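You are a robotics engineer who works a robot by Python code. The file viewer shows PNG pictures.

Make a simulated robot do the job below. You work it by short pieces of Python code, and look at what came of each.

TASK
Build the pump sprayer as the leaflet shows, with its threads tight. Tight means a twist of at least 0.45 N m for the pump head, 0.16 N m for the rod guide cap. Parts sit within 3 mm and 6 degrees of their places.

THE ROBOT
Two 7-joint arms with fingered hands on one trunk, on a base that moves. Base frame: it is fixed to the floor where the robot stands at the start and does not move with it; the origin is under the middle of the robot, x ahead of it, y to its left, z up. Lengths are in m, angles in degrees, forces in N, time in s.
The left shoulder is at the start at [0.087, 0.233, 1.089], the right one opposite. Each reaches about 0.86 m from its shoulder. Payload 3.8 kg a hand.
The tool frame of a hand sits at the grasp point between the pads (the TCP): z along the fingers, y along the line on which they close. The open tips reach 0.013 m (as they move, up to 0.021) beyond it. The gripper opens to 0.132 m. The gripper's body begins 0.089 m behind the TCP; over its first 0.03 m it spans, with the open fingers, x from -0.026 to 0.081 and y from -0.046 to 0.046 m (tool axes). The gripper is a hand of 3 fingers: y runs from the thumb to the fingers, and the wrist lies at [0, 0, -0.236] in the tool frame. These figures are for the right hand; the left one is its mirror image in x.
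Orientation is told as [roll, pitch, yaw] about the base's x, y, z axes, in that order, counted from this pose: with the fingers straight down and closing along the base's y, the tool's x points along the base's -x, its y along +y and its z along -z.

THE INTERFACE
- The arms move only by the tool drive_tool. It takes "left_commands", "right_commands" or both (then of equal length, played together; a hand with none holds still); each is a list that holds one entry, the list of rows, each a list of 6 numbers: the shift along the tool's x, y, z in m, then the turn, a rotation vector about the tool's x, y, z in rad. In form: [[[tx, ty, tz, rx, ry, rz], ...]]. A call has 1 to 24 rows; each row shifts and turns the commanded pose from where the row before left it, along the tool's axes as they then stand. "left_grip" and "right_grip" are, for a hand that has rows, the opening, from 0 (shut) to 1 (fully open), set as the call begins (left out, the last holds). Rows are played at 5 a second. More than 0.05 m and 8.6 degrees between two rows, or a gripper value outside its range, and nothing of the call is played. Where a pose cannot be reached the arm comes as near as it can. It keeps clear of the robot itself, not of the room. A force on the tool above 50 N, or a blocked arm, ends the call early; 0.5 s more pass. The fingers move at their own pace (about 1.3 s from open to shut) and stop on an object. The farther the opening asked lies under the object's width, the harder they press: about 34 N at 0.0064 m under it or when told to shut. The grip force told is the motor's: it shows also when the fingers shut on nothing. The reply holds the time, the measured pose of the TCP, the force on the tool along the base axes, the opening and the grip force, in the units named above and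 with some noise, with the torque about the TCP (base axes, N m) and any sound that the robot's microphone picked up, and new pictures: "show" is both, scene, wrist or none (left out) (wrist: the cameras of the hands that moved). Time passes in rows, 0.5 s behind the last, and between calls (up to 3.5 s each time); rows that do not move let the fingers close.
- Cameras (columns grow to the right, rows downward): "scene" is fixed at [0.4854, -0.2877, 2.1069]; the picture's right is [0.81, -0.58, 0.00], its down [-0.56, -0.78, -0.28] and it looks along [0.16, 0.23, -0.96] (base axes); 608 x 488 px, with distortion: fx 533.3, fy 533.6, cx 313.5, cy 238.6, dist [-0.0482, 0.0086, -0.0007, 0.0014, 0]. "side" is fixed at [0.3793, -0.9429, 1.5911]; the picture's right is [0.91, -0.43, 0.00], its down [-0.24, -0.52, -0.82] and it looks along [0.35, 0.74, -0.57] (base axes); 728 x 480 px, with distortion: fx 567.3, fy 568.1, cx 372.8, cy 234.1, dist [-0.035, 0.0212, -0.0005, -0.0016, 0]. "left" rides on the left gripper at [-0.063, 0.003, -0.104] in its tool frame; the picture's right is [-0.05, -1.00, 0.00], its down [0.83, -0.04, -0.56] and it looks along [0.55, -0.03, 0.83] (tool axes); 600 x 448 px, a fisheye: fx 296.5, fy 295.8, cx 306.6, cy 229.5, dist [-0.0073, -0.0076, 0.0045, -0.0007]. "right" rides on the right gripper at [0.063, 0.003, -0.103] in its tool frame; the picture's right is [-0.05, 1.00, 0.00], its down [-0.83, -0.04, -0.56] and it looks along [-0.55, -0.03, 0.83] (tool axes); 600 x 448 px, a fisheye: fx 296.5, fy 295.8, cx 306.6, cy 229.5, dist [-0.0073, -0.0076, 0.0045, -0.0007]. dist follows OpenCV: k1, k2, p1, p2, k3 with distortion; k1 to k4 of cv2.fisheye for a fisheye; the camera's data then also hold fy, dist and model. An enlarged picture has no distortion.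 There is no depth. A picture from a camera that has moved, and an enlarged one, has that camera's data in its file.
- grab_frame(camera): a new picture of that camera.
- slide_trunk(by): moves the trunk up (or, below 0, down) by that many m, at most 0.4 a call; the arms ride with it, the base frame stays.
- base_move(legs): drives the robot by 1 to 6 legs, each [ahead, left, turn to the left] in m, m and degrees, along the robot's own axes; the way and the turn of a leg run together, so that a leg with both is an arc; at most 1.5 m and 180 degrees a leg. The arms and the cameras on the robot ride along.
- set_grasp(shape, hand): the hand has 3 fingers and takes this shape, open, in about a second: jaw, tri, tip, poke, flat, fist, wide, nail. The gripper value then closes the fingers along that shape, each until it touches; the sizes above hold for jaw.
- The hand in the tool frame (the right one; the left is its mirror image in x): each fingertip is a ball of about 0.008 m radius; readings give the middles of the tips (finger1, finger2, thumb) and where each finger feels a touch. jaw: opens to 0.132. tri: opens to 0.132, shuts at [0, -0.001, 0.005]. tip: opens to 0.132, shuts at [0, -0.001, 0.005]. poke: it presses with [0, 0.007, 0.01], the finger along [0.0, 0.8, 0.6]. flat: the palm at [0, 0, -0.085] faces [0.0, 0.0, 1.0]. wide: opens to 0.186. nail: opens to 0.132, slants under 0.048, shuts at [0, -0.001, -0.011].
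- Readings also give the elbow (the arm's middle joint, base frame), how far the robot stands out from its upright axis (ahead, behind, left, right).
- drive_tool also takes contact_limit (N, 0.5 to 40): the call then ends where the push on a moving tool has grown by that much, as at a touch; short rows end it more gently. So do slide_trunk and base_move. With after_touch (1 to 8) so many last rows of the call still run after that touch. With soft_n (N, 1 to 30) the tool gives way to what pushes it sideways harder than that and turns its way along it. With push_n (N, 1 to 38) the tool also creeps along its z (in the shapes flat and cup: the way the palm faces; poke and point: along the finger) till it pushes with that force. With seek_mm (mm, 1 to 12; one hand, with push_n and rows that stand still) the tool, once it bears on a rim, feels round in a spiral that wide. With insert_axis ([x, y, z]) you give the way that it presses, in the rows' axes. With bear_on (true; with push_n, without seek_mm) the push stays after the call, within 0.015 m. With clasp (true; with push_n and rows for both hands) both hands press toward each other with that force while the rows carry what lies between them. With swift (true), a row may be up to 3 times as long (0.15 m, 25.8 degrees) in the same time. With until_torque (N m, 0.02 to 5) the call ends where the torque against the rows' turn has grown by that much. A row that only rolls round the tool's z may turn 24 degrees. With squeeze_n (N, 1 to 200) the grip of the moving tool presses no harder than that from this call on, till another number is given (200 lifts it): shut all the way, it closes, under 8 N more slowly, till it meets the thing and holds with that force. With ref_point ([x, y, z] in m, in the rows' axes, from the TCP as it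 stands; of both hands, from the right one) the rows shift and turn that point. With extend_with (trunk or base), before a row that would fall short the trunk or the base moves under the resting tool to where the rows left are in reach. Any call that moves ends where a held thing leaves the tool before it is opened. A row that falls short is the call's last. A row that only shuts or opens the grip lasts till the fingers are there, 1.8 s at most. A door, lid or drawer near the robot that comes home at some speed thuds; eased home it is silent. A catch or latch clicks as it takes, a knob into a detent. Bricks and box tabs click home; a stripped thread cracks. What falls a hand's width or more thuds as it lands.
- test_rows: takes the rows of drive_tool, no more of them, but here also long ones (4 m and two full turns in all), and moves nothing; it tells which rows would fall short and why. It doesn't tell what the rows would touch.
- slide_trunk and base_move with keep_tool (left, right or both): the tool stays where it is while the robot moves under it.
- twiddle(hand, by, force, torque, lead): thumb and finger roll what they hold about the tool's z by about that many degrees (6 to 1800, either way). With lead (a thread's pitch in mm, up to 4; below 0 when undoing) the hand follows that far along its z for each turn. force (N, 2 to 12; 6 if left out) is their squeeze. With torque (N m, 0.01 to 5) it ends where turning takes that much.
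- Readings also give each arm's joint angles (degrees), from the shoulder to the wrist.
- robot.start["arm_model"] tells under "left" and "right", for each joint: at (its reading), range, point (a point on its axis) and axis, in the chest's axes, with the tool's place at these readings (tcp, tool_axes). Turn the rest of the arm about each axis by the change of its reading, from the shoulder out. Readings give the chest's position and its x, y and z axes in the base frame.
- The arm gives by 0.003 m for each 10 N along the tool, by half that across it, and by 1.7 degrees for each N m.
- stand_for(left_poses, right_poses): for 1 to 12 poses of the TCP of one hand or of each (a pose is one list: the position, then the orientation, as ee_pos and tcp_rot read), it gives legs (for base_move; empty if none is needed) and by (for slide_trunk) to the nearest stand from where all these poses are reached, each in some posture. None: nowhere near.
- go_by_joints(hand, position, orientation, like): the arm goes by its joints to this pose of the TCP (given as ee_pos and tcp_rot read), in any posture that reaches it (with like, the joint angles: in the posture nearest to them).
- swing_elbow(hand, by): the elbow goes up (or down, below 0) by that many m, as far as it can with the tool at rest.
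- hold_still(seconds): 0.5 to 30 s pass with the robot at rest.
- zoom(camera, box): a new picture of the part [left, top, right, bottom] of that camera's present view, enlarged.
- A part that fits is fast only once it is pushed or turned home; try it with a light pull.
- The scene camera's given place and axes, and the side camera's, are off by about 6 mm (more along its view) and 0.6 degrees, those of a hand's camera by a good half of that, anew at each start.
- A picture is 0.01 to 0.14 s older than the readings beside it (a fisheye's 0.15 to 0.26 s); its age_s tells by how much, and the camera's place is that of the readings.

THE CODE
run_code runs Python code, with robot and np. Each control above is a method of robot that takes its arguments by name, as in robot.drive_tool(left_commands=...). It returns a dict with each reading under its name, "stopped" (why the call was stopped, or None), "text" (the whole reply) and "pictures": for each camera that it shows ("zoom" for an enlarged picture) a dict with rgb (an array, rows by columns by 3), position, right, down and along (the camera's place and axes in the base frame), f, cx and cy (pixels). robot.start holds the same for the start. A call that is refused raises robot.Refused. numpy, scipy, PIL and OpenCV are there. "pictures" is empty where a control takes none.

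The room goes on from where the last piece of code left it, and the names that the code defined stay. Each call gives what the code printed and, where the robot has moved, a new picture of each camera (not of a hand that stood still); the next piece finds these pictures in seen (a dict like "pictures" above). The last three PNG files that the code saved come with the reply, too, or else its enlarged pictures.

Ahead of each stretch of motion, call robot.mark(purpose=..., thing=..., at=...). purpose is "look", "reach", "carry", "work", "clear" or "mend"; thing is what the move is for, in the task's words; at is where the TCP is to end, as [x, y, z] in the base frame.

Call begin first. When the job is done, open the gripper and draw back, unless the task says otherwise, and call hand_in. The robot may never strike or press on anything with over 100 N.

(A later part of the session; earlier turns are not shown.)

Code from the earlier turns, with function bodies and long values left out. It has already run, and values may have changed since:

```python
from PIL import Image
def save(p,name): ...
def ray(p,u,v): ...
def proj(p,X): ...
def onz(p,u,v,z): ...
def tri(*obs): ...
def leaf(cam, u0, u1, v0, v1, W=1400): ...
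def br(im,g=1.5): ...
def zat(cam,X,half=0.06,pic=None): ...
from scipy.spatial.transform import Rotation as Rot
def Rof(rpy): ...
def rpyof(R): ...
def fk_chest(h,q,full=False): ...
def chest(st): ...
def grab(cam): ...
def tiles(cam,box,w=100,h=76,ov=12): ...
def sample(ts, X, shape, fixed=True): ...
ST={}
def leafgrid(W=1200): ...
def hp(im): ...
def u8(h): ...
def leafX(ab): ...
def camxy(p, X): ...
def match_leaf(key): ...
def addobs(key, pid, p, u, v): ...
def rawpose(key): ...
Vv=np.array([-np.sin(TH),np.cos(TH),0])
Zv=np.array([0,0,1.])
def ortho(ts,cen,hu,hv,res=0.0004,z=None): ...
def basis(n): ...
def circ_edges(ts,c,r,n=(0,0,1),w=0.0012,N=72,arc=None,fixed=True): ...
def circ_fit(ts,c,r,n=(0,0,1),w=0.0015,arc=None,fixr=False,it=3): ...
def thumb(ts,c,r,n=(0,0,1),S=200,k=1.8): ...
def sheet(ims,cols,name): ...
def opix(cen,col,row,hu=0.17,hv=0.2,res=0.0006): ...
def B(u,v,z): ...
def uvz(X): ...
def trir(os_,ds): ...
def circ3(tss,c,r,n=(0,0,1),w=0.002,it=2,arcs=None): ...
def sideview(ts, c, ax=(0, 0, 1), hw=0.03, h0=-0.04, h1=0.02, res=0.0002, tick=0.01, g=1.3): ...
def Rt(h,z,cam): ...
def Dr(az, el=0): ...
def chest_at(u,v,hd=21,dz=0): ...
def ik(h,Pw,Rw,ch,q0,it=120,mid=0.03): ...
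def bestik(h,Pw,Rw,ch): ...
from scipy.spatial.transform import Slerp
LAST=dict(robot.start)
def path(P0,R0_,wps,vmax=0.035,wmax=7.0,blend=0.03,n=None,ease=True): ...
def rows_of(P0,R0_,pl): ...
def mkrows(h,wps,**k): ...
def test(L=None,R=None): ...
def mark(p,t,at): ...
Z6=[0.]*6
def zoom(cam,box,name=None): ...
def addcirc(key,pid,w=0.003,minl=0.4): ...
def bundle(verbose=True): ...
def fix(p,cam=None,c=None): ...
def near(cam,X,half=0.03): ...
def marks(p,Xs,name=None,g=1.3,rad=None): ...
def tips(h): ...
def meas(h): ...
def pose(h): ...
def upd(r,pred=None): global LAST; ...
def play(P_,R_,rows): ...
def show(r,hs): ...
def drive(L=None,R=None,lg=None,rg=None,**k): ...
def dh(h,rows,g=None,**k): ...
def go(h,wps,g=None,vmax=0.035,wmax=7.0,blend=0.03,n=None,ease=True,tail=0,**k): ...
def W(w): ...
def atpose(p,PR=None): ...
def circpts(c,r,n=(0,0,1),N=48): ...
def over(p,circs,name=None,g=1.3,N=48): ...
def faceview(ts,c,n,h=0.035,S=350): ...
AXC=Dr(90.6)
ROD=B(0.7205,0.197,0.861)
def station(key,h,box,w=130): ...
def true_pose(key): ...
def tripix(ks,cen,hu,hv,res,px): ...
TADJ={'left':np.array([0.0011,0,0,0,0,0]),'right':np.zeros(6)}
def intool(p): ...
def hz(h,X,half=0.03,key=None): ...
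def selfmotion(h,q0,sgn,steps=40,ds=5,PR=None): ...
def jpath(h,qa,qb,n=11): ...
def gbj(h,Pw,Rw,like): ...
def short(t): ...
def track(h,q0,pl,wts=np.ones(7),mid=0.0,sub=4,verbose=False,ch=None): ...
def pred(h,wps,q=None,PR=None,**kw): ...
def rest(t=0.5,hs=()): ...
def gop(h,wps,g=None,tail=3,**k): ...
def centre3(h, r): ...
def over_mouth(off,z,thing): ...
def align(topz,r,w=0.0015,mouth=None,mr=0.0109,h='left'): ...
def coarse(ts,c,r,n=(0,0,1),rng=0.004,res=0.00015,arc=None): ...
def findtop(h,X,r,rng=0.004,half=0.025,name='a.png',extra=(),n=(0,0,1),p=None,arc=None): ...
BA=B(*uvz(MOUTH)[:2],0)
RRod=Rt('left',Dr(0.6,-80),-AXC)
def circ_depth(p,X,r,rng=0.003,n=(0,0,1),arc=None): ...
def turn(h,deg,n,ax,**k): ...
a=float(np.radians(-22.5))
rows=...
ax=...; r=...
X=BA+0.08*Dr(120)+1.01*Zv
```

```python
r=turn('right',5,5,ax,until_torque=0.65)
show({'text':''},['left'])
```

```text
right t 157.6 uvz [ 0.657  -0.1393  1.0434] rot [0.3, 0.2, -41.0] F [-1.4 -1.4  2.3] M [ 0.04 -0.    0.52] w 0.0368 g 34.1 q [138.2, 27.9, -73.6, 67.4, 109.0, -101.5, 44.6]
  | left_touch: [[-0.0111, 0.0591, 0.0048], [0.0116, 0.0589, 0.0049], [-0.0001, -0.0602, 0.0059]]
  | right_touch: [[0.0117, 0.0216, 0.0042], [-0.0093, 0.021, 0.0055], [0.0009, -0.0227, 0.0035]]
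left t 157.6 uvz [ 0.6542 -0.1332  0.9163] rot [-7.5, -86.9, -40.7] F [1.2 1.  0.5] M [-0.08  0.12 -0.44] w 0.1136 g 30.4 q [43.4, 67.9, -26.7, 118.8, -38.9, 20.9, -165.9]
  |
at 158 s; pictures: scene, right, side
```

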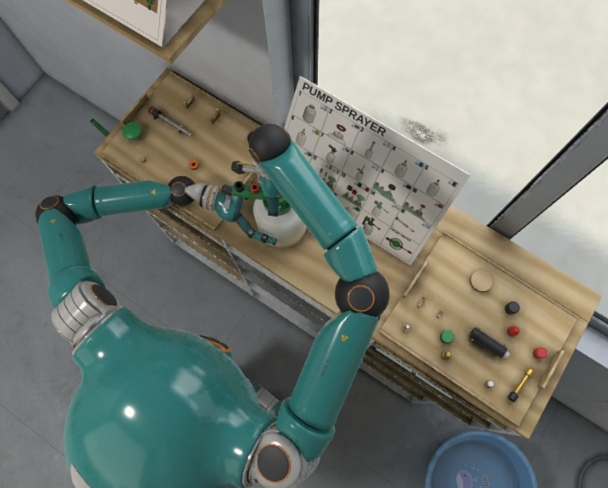

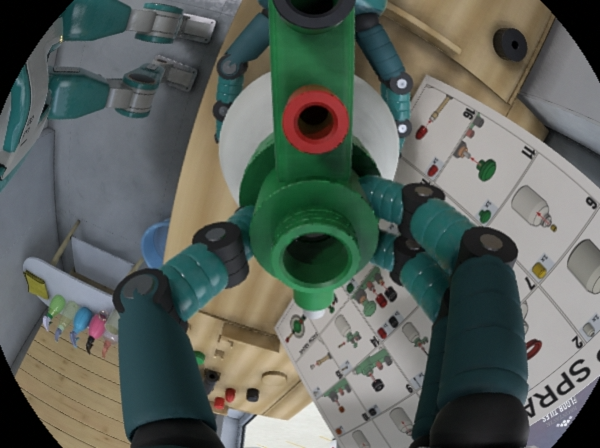

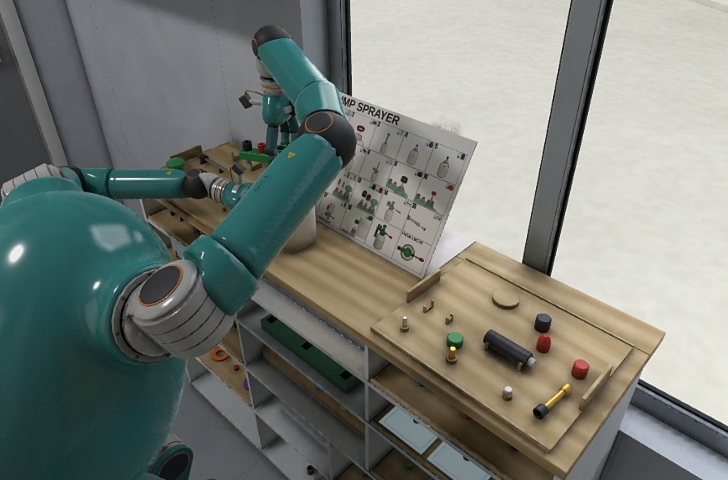

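```python
r=turn('right',2.0,3,ax,until_torque=0.3)
show({'text':''},['left'])
rest(0.5,['right','left'])
```

```text
right t 158.4 uvz [ 0.6563 -0.1393  1.0438] rot [0.3, 0.3, -42.8] F [-2.3 -2.2  2.2] M [ 0.01 -0.    0.7 ] w 0.0368 g 33.8 q [138.2, 28.0, -73.6, 67.5, 109.1, -101.4, 46.4]
  | left_touch: [[-0.0115, 0.0587, 0.0035], [0.0121, 0.0588, 0.0047], [0.0002, -0.0603, 0.0063]]
  | right_touch: [[0.0111, 0.0213, 0.0052], [-0.0091, 0.0205, 0.0058], [0.0013, -0.024, 0.0031]]
left t 158.4 uvz [ 0.6541 -0.1332  0.9163] rot [-8.3, -86.9, -40.1] F [1.3 3.7 0.3] M [-0.04  0.08 -0.64] w 0.1136 g 30.1 q [43.4, 67.8, -26.6, 118.6, -38.7, 21.4, -165.9]
  | 
right t 158.9 uvz [ 0.6564 -0.1393  1.0438] rot [0.3, 0.3, -42.8] F [-1.9 -1.3  1.8] M [0.   0.   0.66] w 0.0368 g 33.8 q [138.2, 28.0, -73.6, 67.5, 109.1, -101.4, 46.4]
left t 158.9 uvz [ 0.6541 -0.1332  0.9162] rot [-8.6, -86.9, -39.9] F [0.8 2.6 0.1] M [-0.08  0.12 -0.61] w 0.1136 g 30.0 q [43.4, 67.7, -26.6, 118.5, -38.7, 21.5, -166.0]
  | left_mean force: [0.24, 3.16, -0.01]
  | left_touch: [[-0.0107, 0.059, 0.0046], [0.0116, 0.0592, 0.0048], [-0.0003, -0.06, 0.0054]]
  | right_mean force: [-0.71, -2.76, 2.04]
  | right_touch: [[0.0115, 0.0221, 0.0049], [-0.01, 0.0217, 0.0059], [0.0011, -0.0234, 0.0033]]
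at 159 s; pictures: scene, side
```

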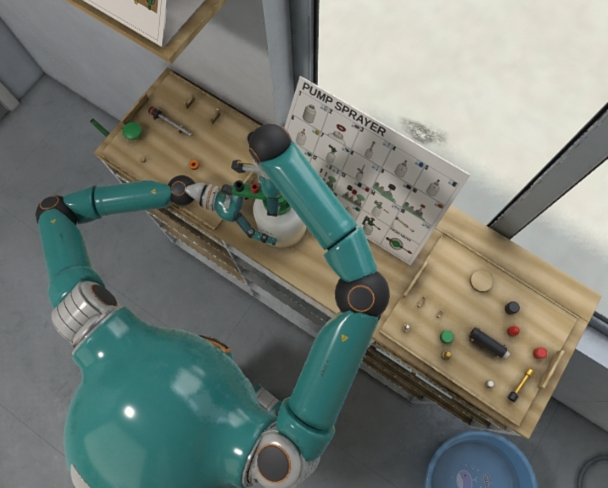

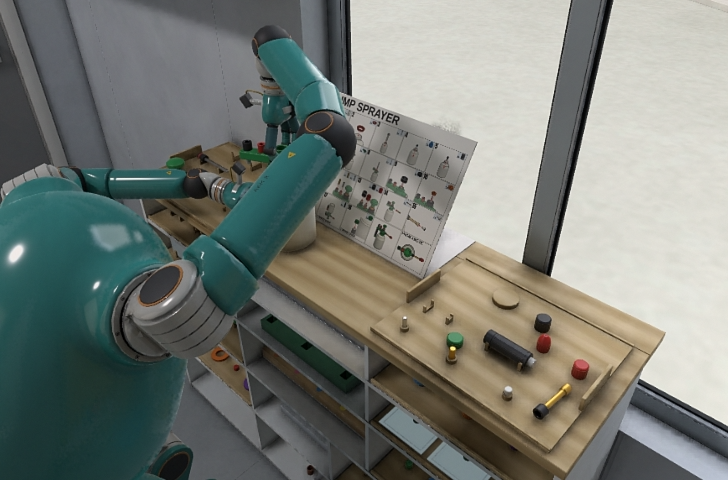

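```python
Pr,Rr_=pose('right'); Pl,Rl=pose('left')
BN=B(0.655,-0.23,0); RN=Rt('right',-Zv,Dr(86))
gR=BN+Pr[2]*Zv
q=pred('right',[(gR,RN)])
for azr in (70,60):
    RBr=Rt('right',Dr(azr,-3),Zv); gBr=BN+0.915*Zv-RBr[:,2]*0.004
    S_=Slerp([0,1],Rot.from_matrix([RN,RBr]))
    w=[(gR+0.05*Zv,RN),(BN-0.09*Dr(azr)+1.08*Zv,S_(0.3).as_matrix()),(BN-0.10*Dr(azr)+0.98*Zv,S_(0.75).as_matrix()),(gBr-0.07*RBr[:,2],RBr),(gBr,RBr)]
    print(azr); q2=pred('right',w,q=q,PR=(gR,RN))
    RP=Rt('right',-Zv,Dr(azr+20)); S2=Slerp([0,1],Rot.from_matrix([RBr,RP]))
    print(' exit'); pred('right',[(gBr-0.08*RBr[:,2]+0.01*Zv,S2(0.15).as_matrix()),(B(0.63,-0.42,0.96),S2(0.65).as_matrix()),(B(0.611,-0.526,0.91),RP)],q=q2,PR=(gBr,RBr))
RODc=ROD
print('left'); S3=Slerp([0,1],Rot.from_matrix([Rl,RRod]))
wl=[(Pl-0.065*Rl[:,2]+0.003*Zv,S3(0.03).as_matrix()),(B(0.67,0.04,0.95),S3(0.5).as_matrix()),(B(0.70,0.2,0.93),S3(0.95).as_matrix()),(B(0.7135,0.26,0.905),RRod)]
pred('left',wl)
```

```text
[ 138.   30.  -73.   69.  109. -102.   50.] 0.0 [ 0.54 -0.42  1.21]
    [ 137.   33.  -73.   73.  109. -102.   56.] 0.0 [ 0.55 -0.44  1.21]
    [ 137.   36.  -73.   76.  110. -102.   62.] 0.0 [ 0.55 -0.45  1.21]
    [ 136.   39.  -73.   79.  110. -102.   68.] 0.0 [ 0.54 -0.47  1.21]
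    [ 136.   42.  -73.   82.  111. -102.   74.] 0.0 [ 0.54 -0.49  1.21]
    [ 135.   44.  -73.   83.  111. -102.   77.] 0.0 [ 0.54 -0.5   1.21]
    [ 135.   44.  -73.   83.  111. -102.   77.] 0.0 [ 0.54 -0.5   1.21]
70
    [ 137.   43.  -73.   81.  112. -103.   76.] 0.0 [ 0.54 -0.49  1.22]
    [132.  58. -65.  95. 115. -96.  78.] 0.0 [ 0.52 -0.58  1.21]
    [116.  79. -55. 113. 118. -76.  76.] 0.0 [ 0.46 -0.69  1.16]
    [ 94.  92. -50. 125. 121. -45.  65.] 0.0 [ 0.39 -0.74  1.13]
    [ 63.  91. -40. 129. 139. -20.  33.] 0.0 [ 0.36 -0.76  1.07]
    [ 45.  68. -30. 123. 135. -17.  20.] 0.0 [ 0.36 -0.73  0.93]
    [ 56.  64. -42. 120. 127. -10.  27.] 0.0 [ 0.4  -0.7   0.93]
 exit
    [ 56.  68. -41. 122. 126. -12.  30.] 0.0 [ 0.4  -0.72  0.95]
    [ 57.  87. -34. 126. 127. -27.  40.] 0.0 [ 0.36 -0.76  1.05]
    [ 70.  92. -35. 121. 121. -50.  50.] 0.0 [ 0.37 -0.75  1.09]
    [ 83.  90. -38. 116. 114. -75.  54.] 0.0 [ 0.39 -0.74  1.1 ]
    [ 87.  89. -44. 115. 105. -90.  52.] 0.0 [ 0.4  -0.74  1.11]
    [ 89.  89. -48. 116. 100. -96.  51.] 0.0 [ 0.4  -0.74  1.11]
60
    [ 137.   43.  -73.   81.  112. -103.   76.] 0.0 [ 0.54 -0.49  1.22]
    [133.  59. -65.  97. 114. -95.  82.] 0.0 [ 0.52 -0.58  1.21]
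    [118.  80. -56. 119. 114. -73.  84.] 0.0 [ 0.45 -0.69  1.17]
    [ 97.  95. -53. 134. 109. -40.  81.] 0.0 [ 0.38 -0.74  1.14]
    [ 76.  98. -58. 139.  76.  -5.  98.] 0.0 [ 0.35 -0.76  1.11]
    [ 42.  68. -31. 132.  46.  -7. 106.] 0.0 [ 0.35 -0.73  0.93]
    [ 48.  57. -34. 127.  45. -14. 103.] 0.0 [ 0.38 -0.69  0.89]
 exit
    [ 48.  62. -33. 130.  48. -15. 104.] 0.0 [ 0.38 -0.71  0.91]
    [ 66.  95. -48. 137.  88. -11.  84.] 0.0 [ 0.36 -0.76  1.09]
    [ 75.  98. -42. 130. 112. -40.  67.] 0.0 [ 0.35 -0.76  1.12]
    [ 85.  93. -42. 121. 111. -69.  66.] 0.0 [ 0.38 -0.75  1.12]
    [ 90.  91. -47. 117. 105. -88.  63.] 0.0 [ 0.39 -0.74  1.12]
    [ 91.  90. -51. 116. 100. -95.  61.] 0.0 [ 0.4  -0.74  1.11]
left
    [  40.   69.  -22.  119.  -40.   24. -165.] 0.0 [0.34 0.3  0.93]
    [  32.   80.   -8.  118.  -42.   36. -158.] 0.0 [0.31 0.33 0.99]
    [  43.   92.  -11.  112.  -50.   50. -148.] 0.0 [0.33 0.33 1.06]
    [  59.   93.  -19.  104.  -63.   70. -145.] 0.0 [0.35 0.32 1.09]
    [  71.   91.  -28.   96.  -78.   86. -150.] 0.0 [0.37 0.32 1.09]
    [  75.   90.  -35.   87.  -89.   90. -161.] 0.0 [0.38 0.31 1.09]
    [  75.   90.  -37.   85.  -90.   89. -164.] 0.0 [0.38 0.31 1.09]
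at 159 s; pictures: none, as the robot has not moved
```

```python
mark('clear','bottle',Pl-0.065*Rl[:,2])
dh('left',[Z6],1.0)
Pr,Rr_=pose('right'); Pl,Rl=pose('left'); show({'text':''},['right'])
BN=B(0.645,-0.23,0); gR=BN+Pr[2]*Zv
S3=Slerp([0,1],Rot.from_matrix([Rl,RRod]))
wl=[(Pl-0.065*Rl[:,2]+0.003*Zv,S3(0.03).as_matrix()),(B(0.67,0.04,0.95),S3(0.5).as_matrix()),(B(0.70,0.2,0.93),S3(0.95).as_matrix()),(B(0.7135,0.26,0.905),RRod)]
Lr=mkrows('left',wl,wmax=7.5,blend=0.02)+[Z6]*3
Rr=[Z6]*4+mkrows('right',[(Pr+0.01*Zv,Rr_,0.008),(gR+0.01*Zv,RN),(gR+0.003*Zv,RN,0.006)],vmax=0.018,wmax=5,blend=0.008)
n=max(len(Lr),len(Rr)); Lr+=[Z6]*(n-len(Lr)); Rr+=[Z6]*(n-len(Rr)); print(n); r=test(Lr,Rr)
if 'every row' in r['text']:
    mark('carry','sprayer',gR); r=drive(Lr,Rr)
    if not r['stopped']: go('right',[(pose('right')[0]-0.007*Zv,None)],vmax=0.0015,ease=False,contact_limit=3)
```

```text
left t 160.0 uvz [ 0.6547 -0.1332  0.916 ] rot [-4.0, -86.9, -43.4] F [-0.   0.5 -0.5] M [ 0.01 -0.03  0.  ] w 0.1317 g 0.1 q [43.3, 68.2, -27.0, 119.3, -39.2, 19.6, -165.6]
  | left_mean force: [0.26, 1.0, -0.25]
  | right_mean force: [-1.16, -0.99, 1.32]
  | right_touch: [[0.0108, 0.0229, 0.0039], [-0.0105, 0.0209, 0.0069], [0.001, -0.0237, 0.0026]]
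right t 160.0 uvz [ 0.6573 -0.1395  1.0431] rot [0.4, 0.2, -44.0] F [-0.5  0.1  1.5] M [ 0.03 -0.04  0.01] w 0.0366 g 33.7 q [138.3, 28.0, -73.8, 67.4, 109.1, -101.3, 47.5]
  | 
19
every row is in reach
left fingertips at the last pose, as now bent (base frame): [[0.645, 0.515, 0.912], [0.636, 0.537, 0.913], [0.503, 0.471, 0.888]]
right fingertips at the last pose, as now bent (base frame): [[0.705, 0.035, 1.042], [0.71, 0.012, 1.042], [0.661, 0.009, 1.044]]
left t 163.9 uvz [0.7136 0.2601 0.9054] rot [9.9, 0.0, -68.5] F [ 0.3 -0.3  0.5] M [-0.01 -0.03 -0.01] w 0.1317 g 0.0 q [72.7, 88.9, -32.3, 84.8, -91.6, 91.0, -163.8]
right t 163.9 uvz [ 0.645  -0.2301  1.0465] rot [0.0, -0.2, -72.8] F [-0.3  0.4 -4.4] M [-0.06  0.   -0.01] w 0.0363 g 33.9 q [137.1, 44.4, -75.5, 85.3, 113.1, -100.2, 77.5]
  | left_mean force: [0.0, 0.14, -0.01]
  | right_mean force: [-0.07, 0.15, -3.3]
  | right_touch: [[0.0108, 0.0226, 0.0055], [-0.008, 0.0213, 0.0067], [0.0011, -0.0221, 0.0031]]
STOPPED: stopped in row 4 (right hand): the force on the tool changed by as much as was asked; the commanded pose now lies on the row's line, as far along as the tool got
right t 165.1 uvz [ 0.6453 -0.2302  1.0451] rot [0.0, -0.3, -72.8] F [ 0.7  0.4 -3.2] M [-0.01  0.    0.02] w 0.0363 g 33.9 q [136.9, 44.5, -75.5, 85.4, 113.0, -100.1, 77.6]
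  | right_touch: [[0.0106, 0.0227, 0.005], [-0.0085, 0.0208, 0.0068], [0.0004, -0.0217, 0.0034]]
  | stopped in row 4 (right hand): the force on the tool changed by as much as was asked; the commanded pose now lies on the row's line, as far along as the tool got
at 165 s; pictures: scene, right, left, side
```

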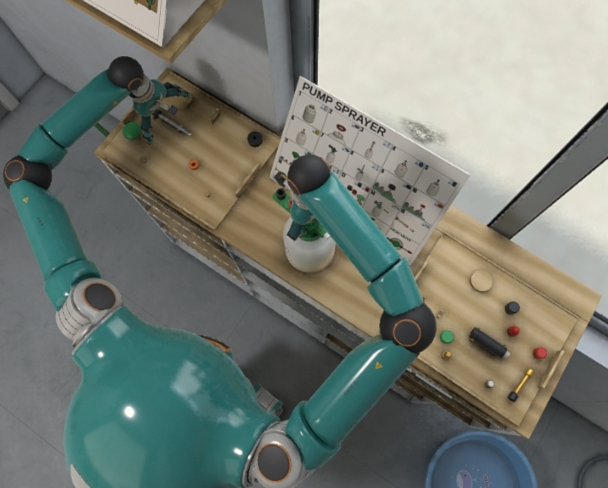

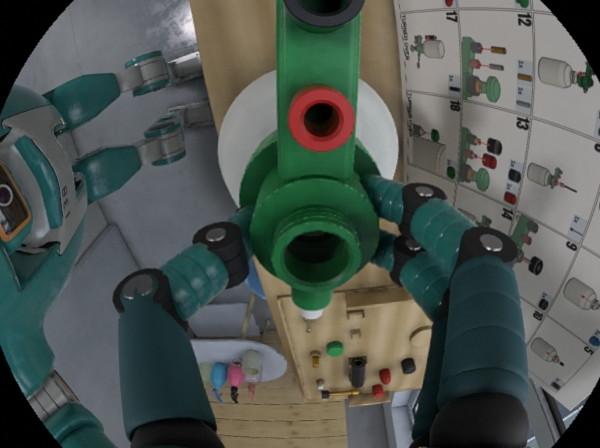

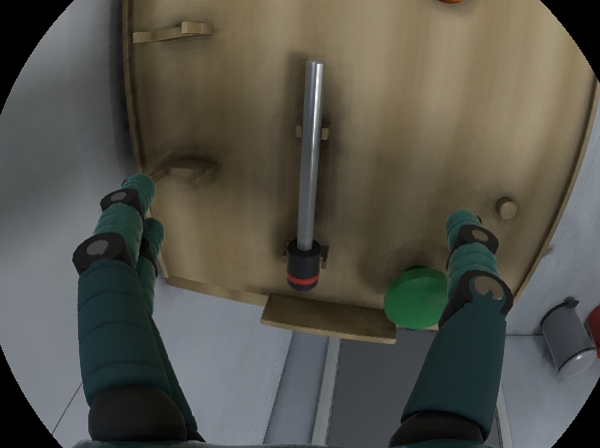

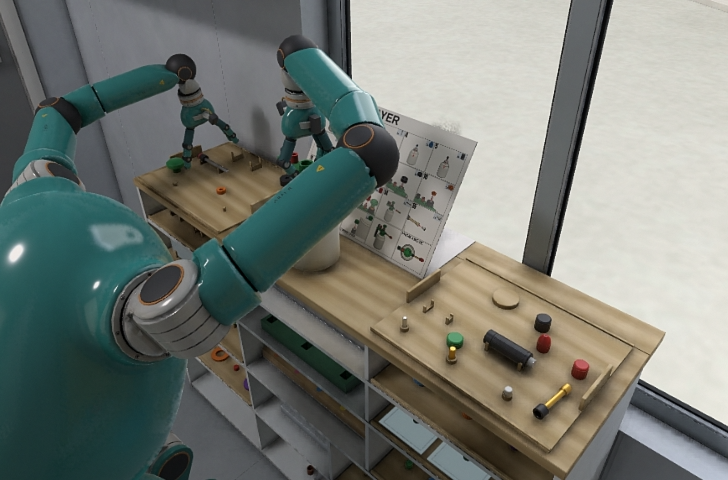

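```python
dh('right',[[0,0,0.0016,0,0,0]])
mark('clear','sprayer',pose('right')[0]+0.05*Zv)
dh('right',[Z6],W(0.062))
tl=[dict(atpose(p),sc=TADJ['left']) for p in tiles('left',[265,45,360,300],110,110)]
ST['left12']=tl
ROD=B(0.7197,0.1975,0.8615)
ims=[sideview(ts,ROD,ax=-AXC,hw=0.02,h0=-0.15,h1=0.01,res=0.0002,tick=0.005) for ts in (tl,ST['scene0'],ST['side0'])]
Image.fromarray(np.hstack(ims)).save('a.png')
for ts in (tl,ST['scene0'],ST['side0']): e=np.cross(ROD-fix(ts[0])['position'],-AXC); print(uvz(e/np.linalg.norm(e)))
```

```text
right t 165.6 uvz [ 0.6451 -0.2301  1.0444] rot [0.1, -0.2, -72.8] F [-0.3 -0.3  2.2] M [-0.03 -0.06 -0.02] w 0.0363 g 33.7 q [136.9, 44.5, -75.5, 85.5, 112.9, -100.0, 77.6]
  | right_touch: [[0.0111, 0.0226, 0.0046], [-0.0096, 0.0204, 0.0072], [0.0008, -0.0228, 0.0031]]
right t 167.5 uvz [ 0.6451 -0.2302  1.0447] rot [0.0, -0.2, -72.8] F [-0.5  0.2 -0.1] M [-0.01  0.01  0.  ] w 0.0623 g 0.1 q [136.8, 44.5, -75.4, 85.5, 112.9, -100.1, 77.6]
  | left_mean force: [-0.01, -0.32, -0.14]
  | right_mean force: [-0.14, -0.37, -0.38]
[-0.9883 -0.0104 -0.152 ]
[-0.9572 -0.01   -0.2893]
[-0.7133 -0.0075 -0.7008]
at 168 s; pictures: scene, right, side, a.png
```

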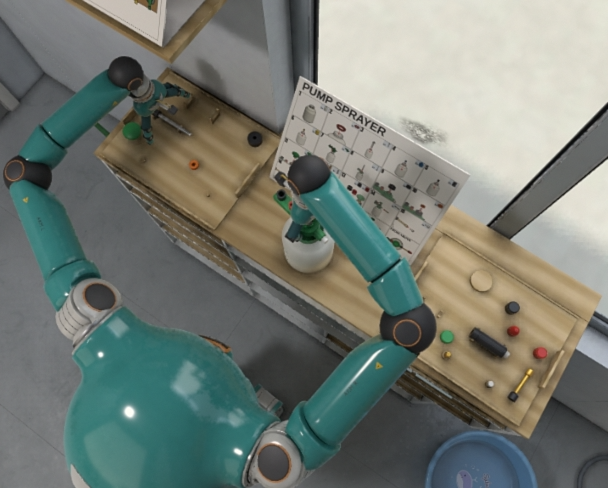

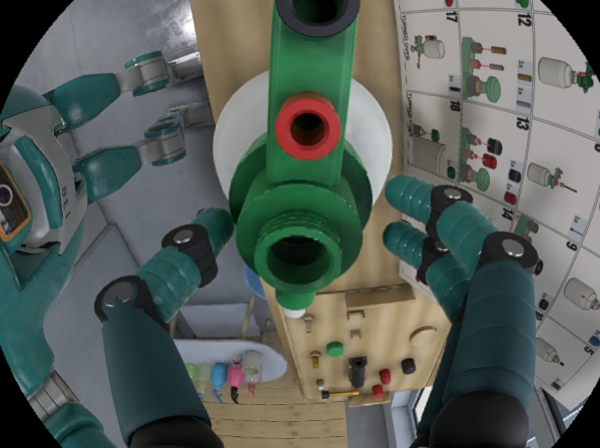

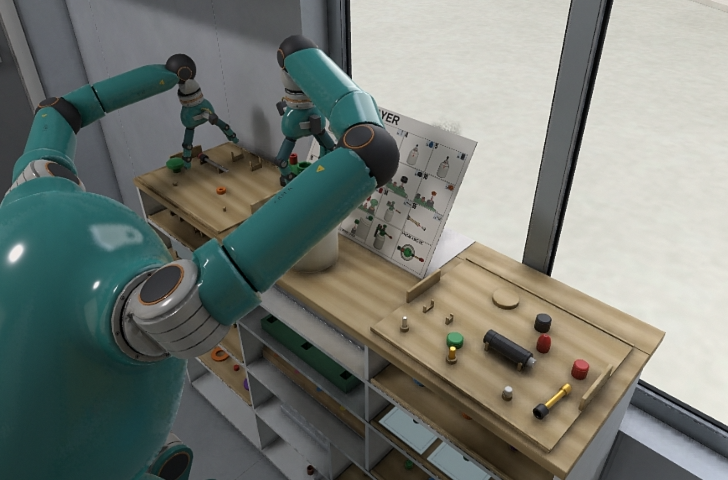

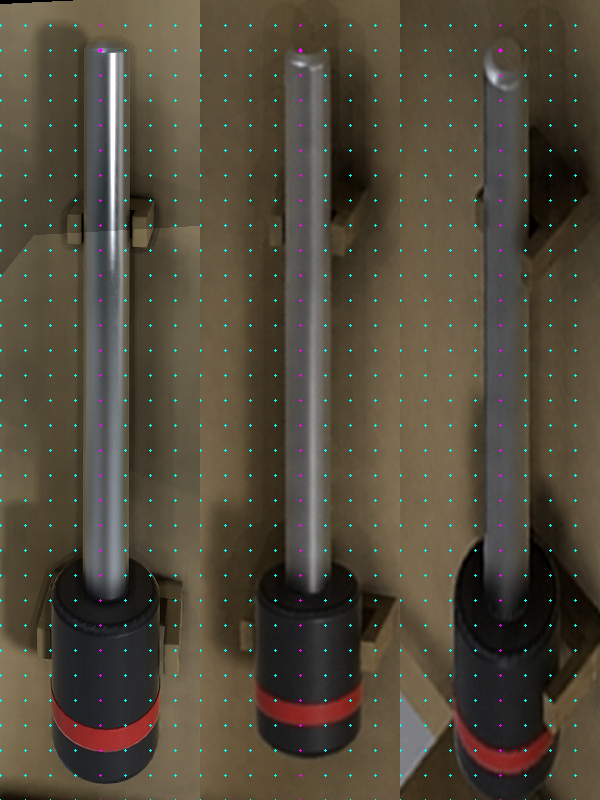

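```python
Pr,Rr_=pose('right'); Pl,Rl=pose('left')
X=Pr+Rr_@np.array([-0.001,-0.004,-0.021]); p=hz('right',X,0.022); c,inl=circ_depth(p,X,0.01503); print(uvz(c),inl)
BN=B(*uvz(c)[:2],0)
azr=74; RBr=Rt('right',Dr(azr,-3),Zv); gBr=BN+0.915*Zv-RBr[:,2]*0.004
S_=Slerp([0,1],Rot.from_matrix([Rr_,RBr]))
pBr=gBr-0.075*RBr[:,2]
wr=[(Pr+0.045*Zv,Rr_,0.025),(BN-0.10*Dr(azr)+1.085*Zv,S_(0.3).as_matrix()),(BN-0.115*Dr(azr)+0.985*Zv,S_(0.75).as_matrix()),(pBr,RBr)]
gl=B(0.7183,0.2602,0.861)+B(0.0003,0,0)-RRod[:,2]*0.0045
Rr=mkrows('right',wr,wmax=7.5,blend=0.015)+[Z6]*3
Lr=[Z6]*5+mkrows('left',[(gl-0.015*RRod[:,2],RRod),(gl,RRod)],vmax=0.01,blend=0.004)
n=max(len(Lr),len(Rr)); Lr+=[Z6]*(n-len(Lr)); Rr+=[Z6]*(n-len(Rr)); print(n); r=test(Lr,Rr)
if 'every row' in r['text']:
    mark('reach','piston rod',gl); r=drive(Lr,Rr,lg=W(0.022))
```

```text
[ 0.6404 -0.2293  1.0678] 0.9583333333333334
18
every row is in reach
left fingertips at the last pose, as now bent (base frame): [[0.65, 0.516, 0.871], [0.64, 0.539, 0.872], [0.508, 0.473, 0.847]]
right fingertips at the last pose, as now bent (base frame): [[0.724, -0.054, 0.929], [0.725, -0.055, 0.905], [0.645, -0.063, 0.917]]
left t 171.2 uvz [0.7175 0.2601 0.8651] rot [9.9, 0.0, -68.5] F [-0.4 -0.1 -0.1] M [ 0.03 -0.   -0.03] w 0.0221 g 0.0 q [69.1, 87.3, -33.4, 84.8, -93.2, 86.3, -163.7]
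right t 171.2 uvz [ 0.6179 -0.3049  0.9183] rot [-1.4, 86.8, -86.4] F [ 0.8 -0.3  0. ] M [ 0.02 -0.02  0.02] w 0.0623 g 0.1 q [43.2, 74.8, -30.8, 122.0, 160.1, -22.6, -3.5]
  | left_mean force: [0.18, -0.11, 0.25]
  | right_mean force: [0.18, 0.0, 0.28]
at 171 s; pictures: scene, right, left, side, 642_zoom.png
```

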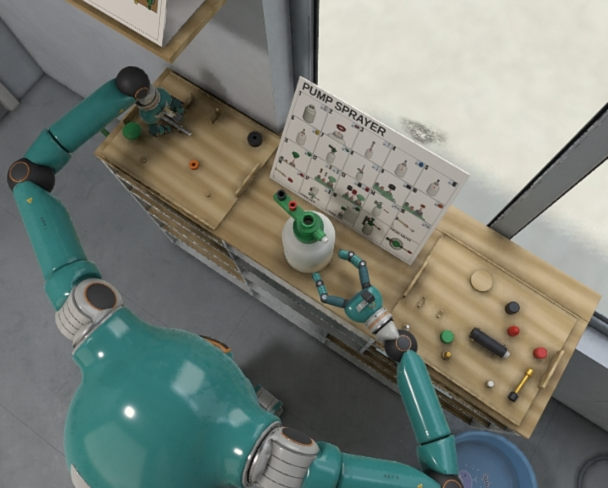

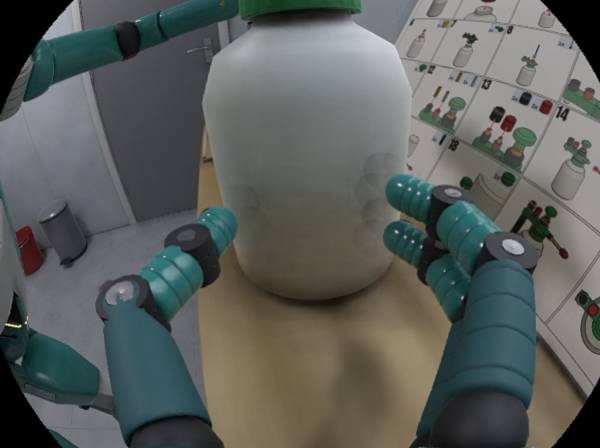

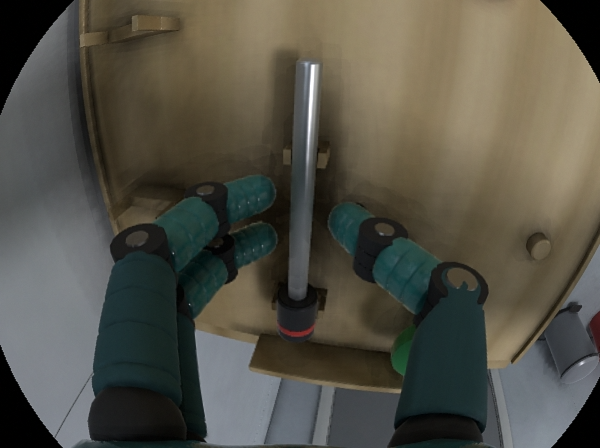

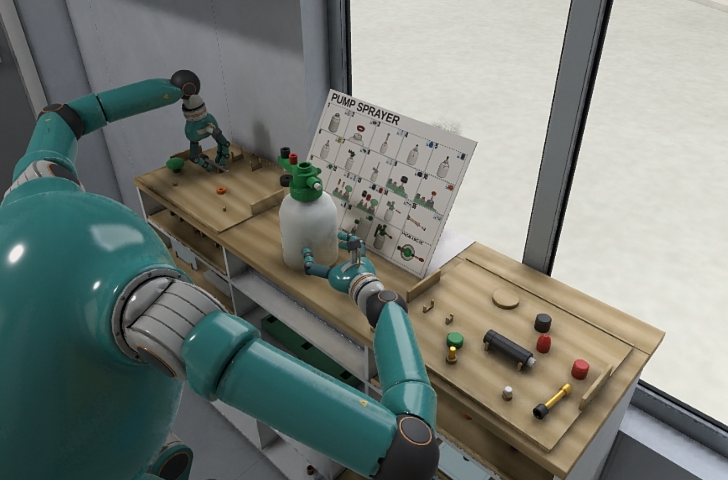

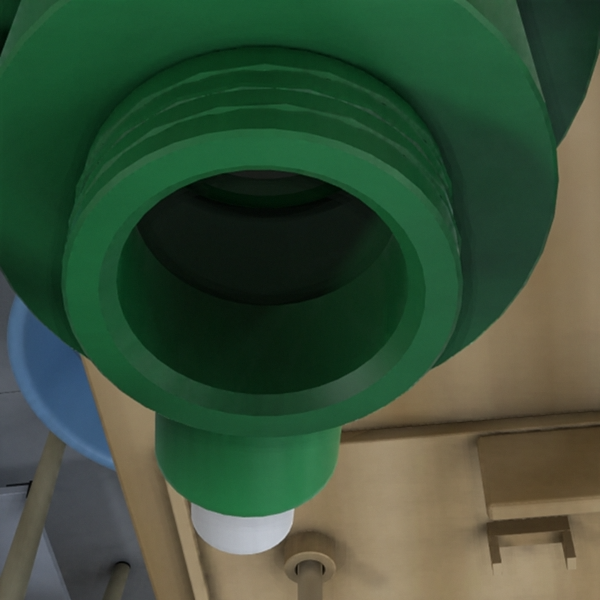

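```python
drive([Z6],[Z6],lg=0,rg=1.0,squeeze_n=15); print(LAST['left_fingertips'])
def fixed3(X,r,n=(0,0,1),half=0.03,name='a.png',rng=0.004,extra=()):
    ps=near('side',X,half); pc_=near('scene',X,half); cs=[]
    for p in (ps,pc_):
        c=coarse([p],np.array(X),r,n,rng); c,rf,inl=circ_fit([p],c,np.atleast_1d(r)[0],n,w=0.0006,it=2); cs.append((c,rf,inl))
    os_=[fix(p)['position'] for p in (ps,pc_)]; c,e=trir(os_,[a[0]-o for a,o in zip(cs,os_)])
    print('fixed',uvz(c).round(4),e,[(round(a[1]*1e3,2),round(a[2],2)) for a in cs])
    cc=[(c,x,n) for x in np.atleast_1d(r)]+[(c+dz*np.array(n),rr,n) for dz,rr in extra]
    fixed3.im=np.hstack([over(ps,cc)[:479],over(pc_,cc)[:479]])
    if name: Image.fromarray(fixed3.im).save(name)
    return c
BOSS=fixed3(BN+1.066*Zv,[0.0148,0.0121])
pr=hz('right',BN+0.93*Zv,0.09); Image.fromarray(sideview([pr],B(*uvz(BOSS)[:2],0.95),hw=0.075,h0=-0.03,h1=0.03,res=0.0002,tick=0.005)).save('b.png')
```

```text
left t 172.7 uvz [0.7174 0.2603 0.8651] rot [9.9, 0.0, -68.5] F [ 0.4  0.7 -0.1] M [ 0.    0.01 -0.04] w 0.0034 g 15.3 q [69.1, 87.4, -33.4, 84.8, -93.2, 86.3, -163.8]
right t 172.7 uvz [ 0.6175 -0.3048  0.9177] rot [-2.0, 86.8, -86.9] F [0.  0.  0.8] M [-0.01 -0.01  0.01] w 0.1317 g 0.0 q [43.2, 74.9, -30.9, 122.0, 160.1, -22.6, -3.4]
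  | left_mean force: [0.11, 0.0, -0.02]
  | left_touch: [[-0.0122, 0.0054, 0.0033], [0.0119, 0.0036, 0.0039], [0.0, -0.004, 0.0027]]
  | right_mean force: [0.03, -0.03, -0.31]
[[-0.0116, 0.0101, 0.005], [0.0128, 0.0102, 0.0064], [0.0, -0.01, 0.0043]]
fixed [ 0.6403 -0.2286  1.0673] [0.01, 0.01] [(np.float64(14.64), np.float64(0.86)), (np.float64(14.69), np.float64(0.89))]
at 173 s; pictures: scene, right, left, side, a.png, b.png
```

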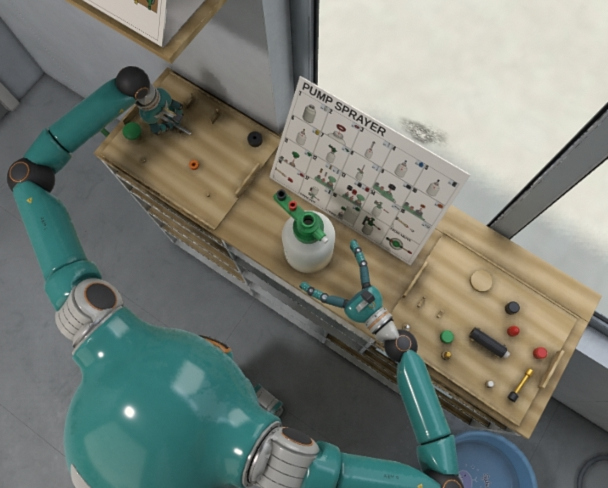

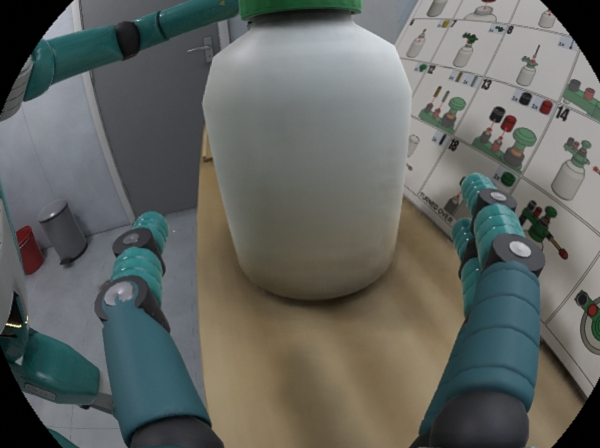

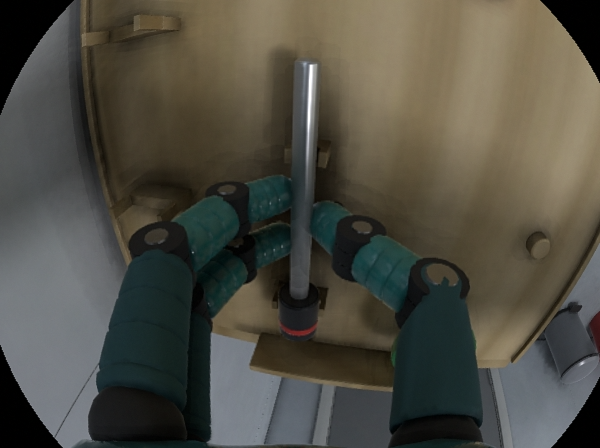

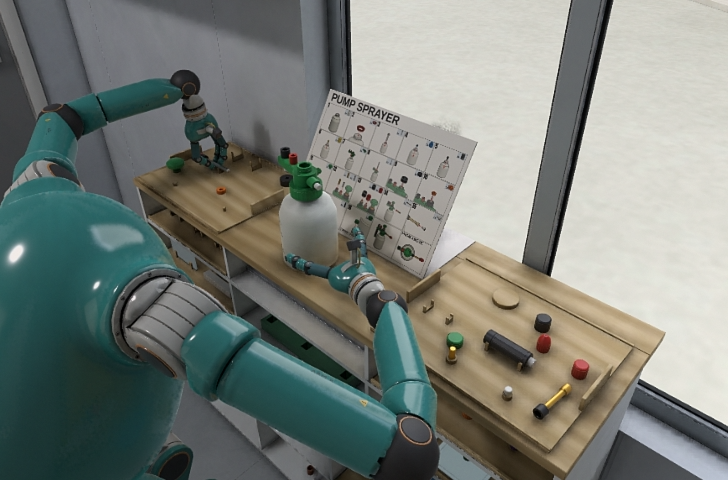

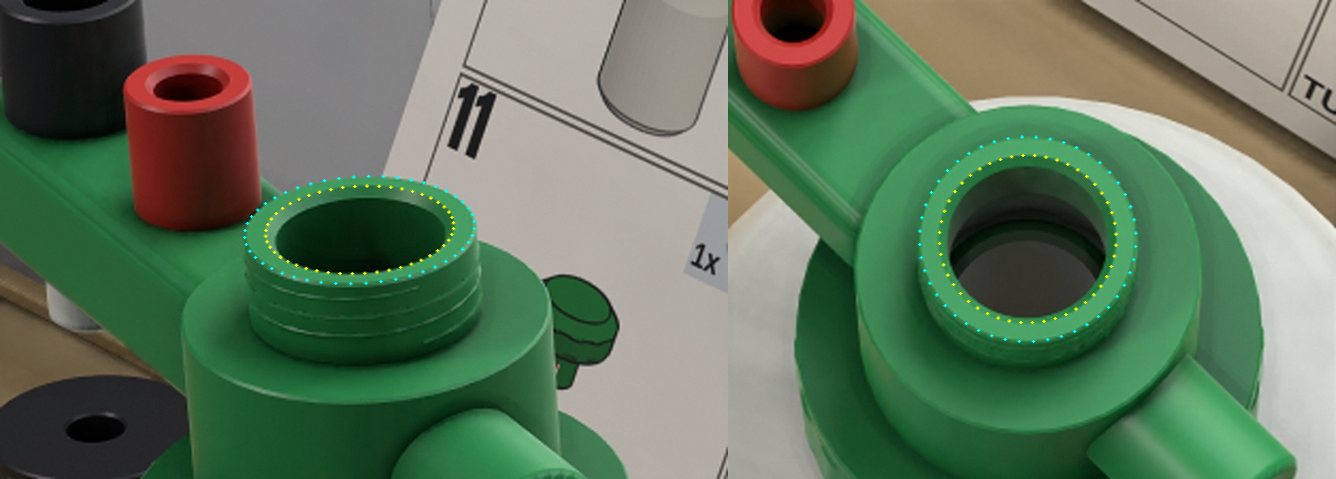

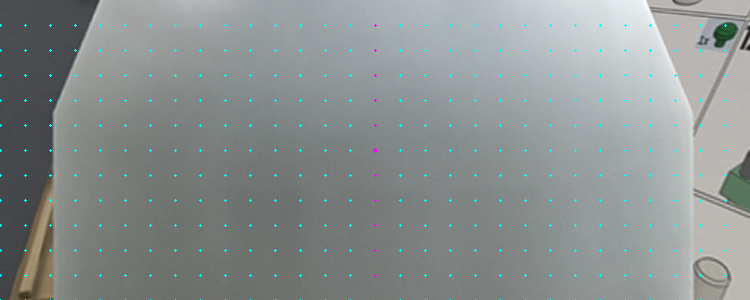

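```python
Pr,Rr_=pose('right'); Pl,Rl=pose('left')
BN=B(*uvz(BOSS)[:2],0); gBr=BN+0.915*Zv-RBr[:,2]*0.004
RH=Rt('left',Dr(-62),Zv); offr=np.array([0,0,0.003])
hov=BN-RH@offr; hov[2]=1.150
Rm=Slerp([0,1],Rot.from_matrix([Rl,RH]))
wl=[(Pl+0.035*Zv,Rl,0.02),(B(0.69,0.17,1.0),Rm(0.35).as_matrix()),(B(0.65,-0.02,1.155),Rm(0.85).as_matrix()),(hov+0.02*Zv+0.04*Vv,RH),(hov+0.012*Zv,RH),(hov,RH,0.012)]
pred('left',wl,wmax=7.5,blend=0.015)
Lr=mkrows('left',wl,wmax=8,vmax=0.04,blend=0.015); Lr+=[Z6]*min(3,24-len(Lr))
print([uvz(Pn+Rn@[0.0755,0,0.003]).round(3) for Pn,Rn in path(Pl,Rl,wl,wmax=8,vmax=0.04,blend=0.015)][-9:])
Rr=mkrows('right',[(gBr,RBr)],vmax=0.015)
n=max(len(Lr),len(Rr)); Lr+=[Z6]*(n-len(Lr)); Rr+=[Z6]*(n-len(Rr)); print(n); r=test(Lr,Rr)
if 'every row' in r['text']:
    mark('carry','piston rod',hov); r=drive(Lr,Rr)
    if not r['stopped']: dh('right',[Z6],0,squeeze_n=30)
```

```text
[  71.   88.  -34.   85.  -93.   87. -164.] 0.0 [0.38 0.31 1.07]
    [  71.   95.  -28.   86.  -71.   86. -160.] 0.0 [0.36 0.32 1.11]
    [  58.  105.  -17.   95.  -41.   69. -154.] 0.0 [0.32 0.33 1.14]
    [  60.  117.  -24.  111.   -5.   43. -163.] 0.0 [0.28 0.31 1.2 ]
    [  80.  101.  -33.  128.  -35.   15. -126.] 0.0 [0.34 0.32 1.14]
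    [ 153.   83. -116.  135.  -41.  -21. -116.] 0.0 [0.41 0.24 1.24]
    [ 151.   83. -115.  135.  -41.  -21. -118.] 0.0 [0.42 0.25 1.24]
[array([0.654, 0.033, 1.059]), array([ 0.649, -0.005,  1.079]), array([ 0.647, -0.046,  1.084]), array([ 0.645, -0.088,  1.087]), array([ 0.643, -0.13 ,  1.09 ]), array([ 0.641, -0.172,  1.093]), array([ 0.64 , -0.212,  1.09 ]), array([ 0.64 , -0.229,  1.08 ]), array([ 0.64 , -0.229,  1.074])]
23
every row is in reach
left fingertips at the last pose, as now bent (base frame): [[0.689, 0.023, 1.163], [0.69, 0.023, 1.139], [0.675, 0.009, 1.151]]
right fingertips at the last pose, as now bent (base frame): [[0.754, 0.025, 0.927], [0.754, 0.023, 0.903], [0.606, 0.01, 0.915]]
left t 177.9 uvz [ 0.6396 -0.2257  1.1501] rot [163.2, -89.7, 155.9] F [-0.1  0.4  0.2] M [ 0.01 -0.01  0.  ] w 0.0035 g 15.3 q [85.0, 70.6, -33.1, 134.0, -128.9, 28.1, -44.0]
right t 177.9 uvz [ 0.6396 -0.2334  0.9154] rot [-2.1, 86.8, -87.0] F [ 0.  -0.4  0. ] M [-0.03 -0.01  0.  ] w 0.1317 g 0.2 q [56.4, 64.5, -41.5, 119.5, 136.8, -14.8, 17.9]
  | left_mean force: [0.01, -0.14, -0.5]
  | left_touch: [[-0.0125, 0.0049, 0.0032], [0.0115, 0.0031, 0.0038], [0.0005, -0.0036, 0.0032]]
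  | right_mean force: [-0.01, -0.03, 0.42]
right t 179.4 uvz [ 0.6396 -0.2337  0.9155] rot [-1.7, 86.8, -86.6] F [0.  0.1 0.1] M [0.03 0.01 0.01] w 0.1147 g 29.4 q [56.4, 64.5, -41.5, 119.5, 136.8, -14.9, 17.8]
  | left_mean force: [0.12, 0.16, -0.21]
  | left_touch: [[-0.012, 0.0048, 0.0029], [0.011, 0.0039, 0.0042], [-0.0003, -0.0035, 0.002]]
  | right_mean force: [-0.32, 0.12, 0.17]
  | right_touch: [[0.0113, 0.059, 0.0035], [-0.0115, 0.0591, 0.0044], [0.0002, -0.0612, 0.0013]]
at 179 s; pictures: scene, right, left, side
```

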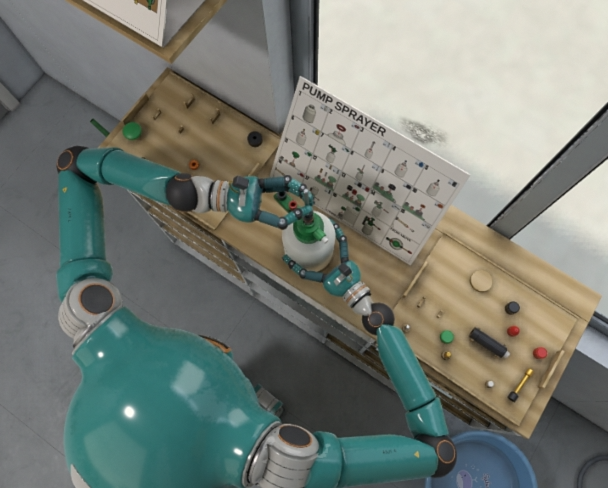

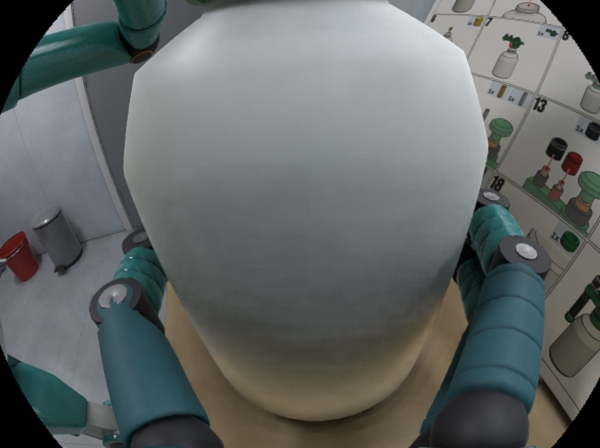

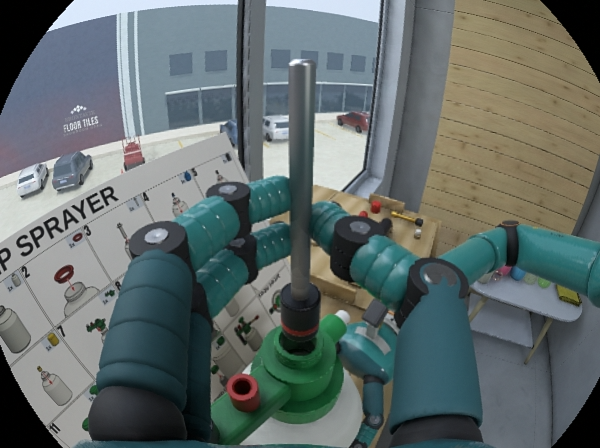

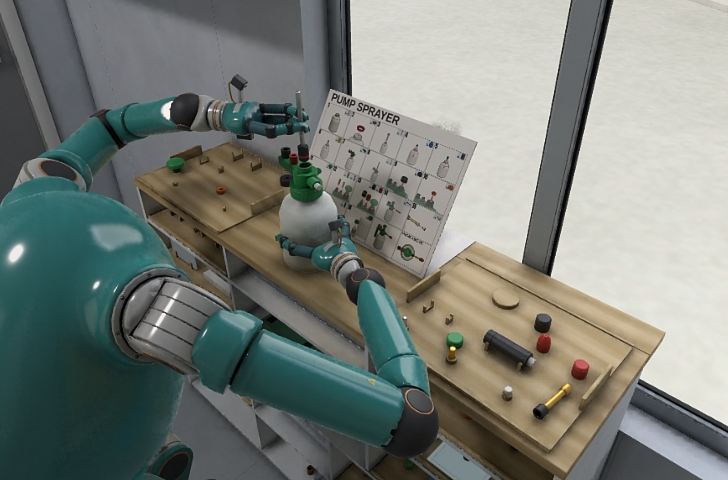

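```python
BOSS=fixed3(BOSS,[0.0148,0.0121],name='b.png',rng=0.002)
def views(X,tss,hw=0.02,h0=-0.015,h1=0.06,res=0.00012,name='a.png',ax=(0,0,1),tick=0.005):
    ims=[]
    for ts in tss:
        ims.append(sideview(ts,X,ax=ax,hw=hw,h0=h0,h1=h1,res=res,tick=tick)); e=np.cross(X-fix(ts[0])['position'],ax); print(ts[0]['cam'],'right is',uvz(e/np.linalg.norm(e)).round(2),'centre col',(len(ims)-1)*ims[0].shape[1]+hw/res)
    Image.fromarray(np.hstack(ims)).save(name); return ims
views(BOSS,[[near('side',BOSS+0.06*Zv,0.09)],[near('scene',BOSS+0.06*Zv,0.05)],[hz('left',BOSS+0.03*Zv,0.04),hz('left',BOSS+0.1*Zv,0.05)]],h1=0.155,res=0.00018);
```

```text
fixed [ 0.6404 -0.2292  1.0673] [0.01, 0.01] [(np.float64(14.6), np.float64(0.69)), (np.float64(14.82), np.float64(0.62))]
side right is [ 0.78 -0.62  0.  ] centre col 111.1111111111111
scene right is [ 0.58 -0.81  0.  ] centre col 334.1111111111111
left right is [-0.89 -0.45  0.  ] centre col 557.1111111111111
at 179 s; pictures: b.png, a.png
```

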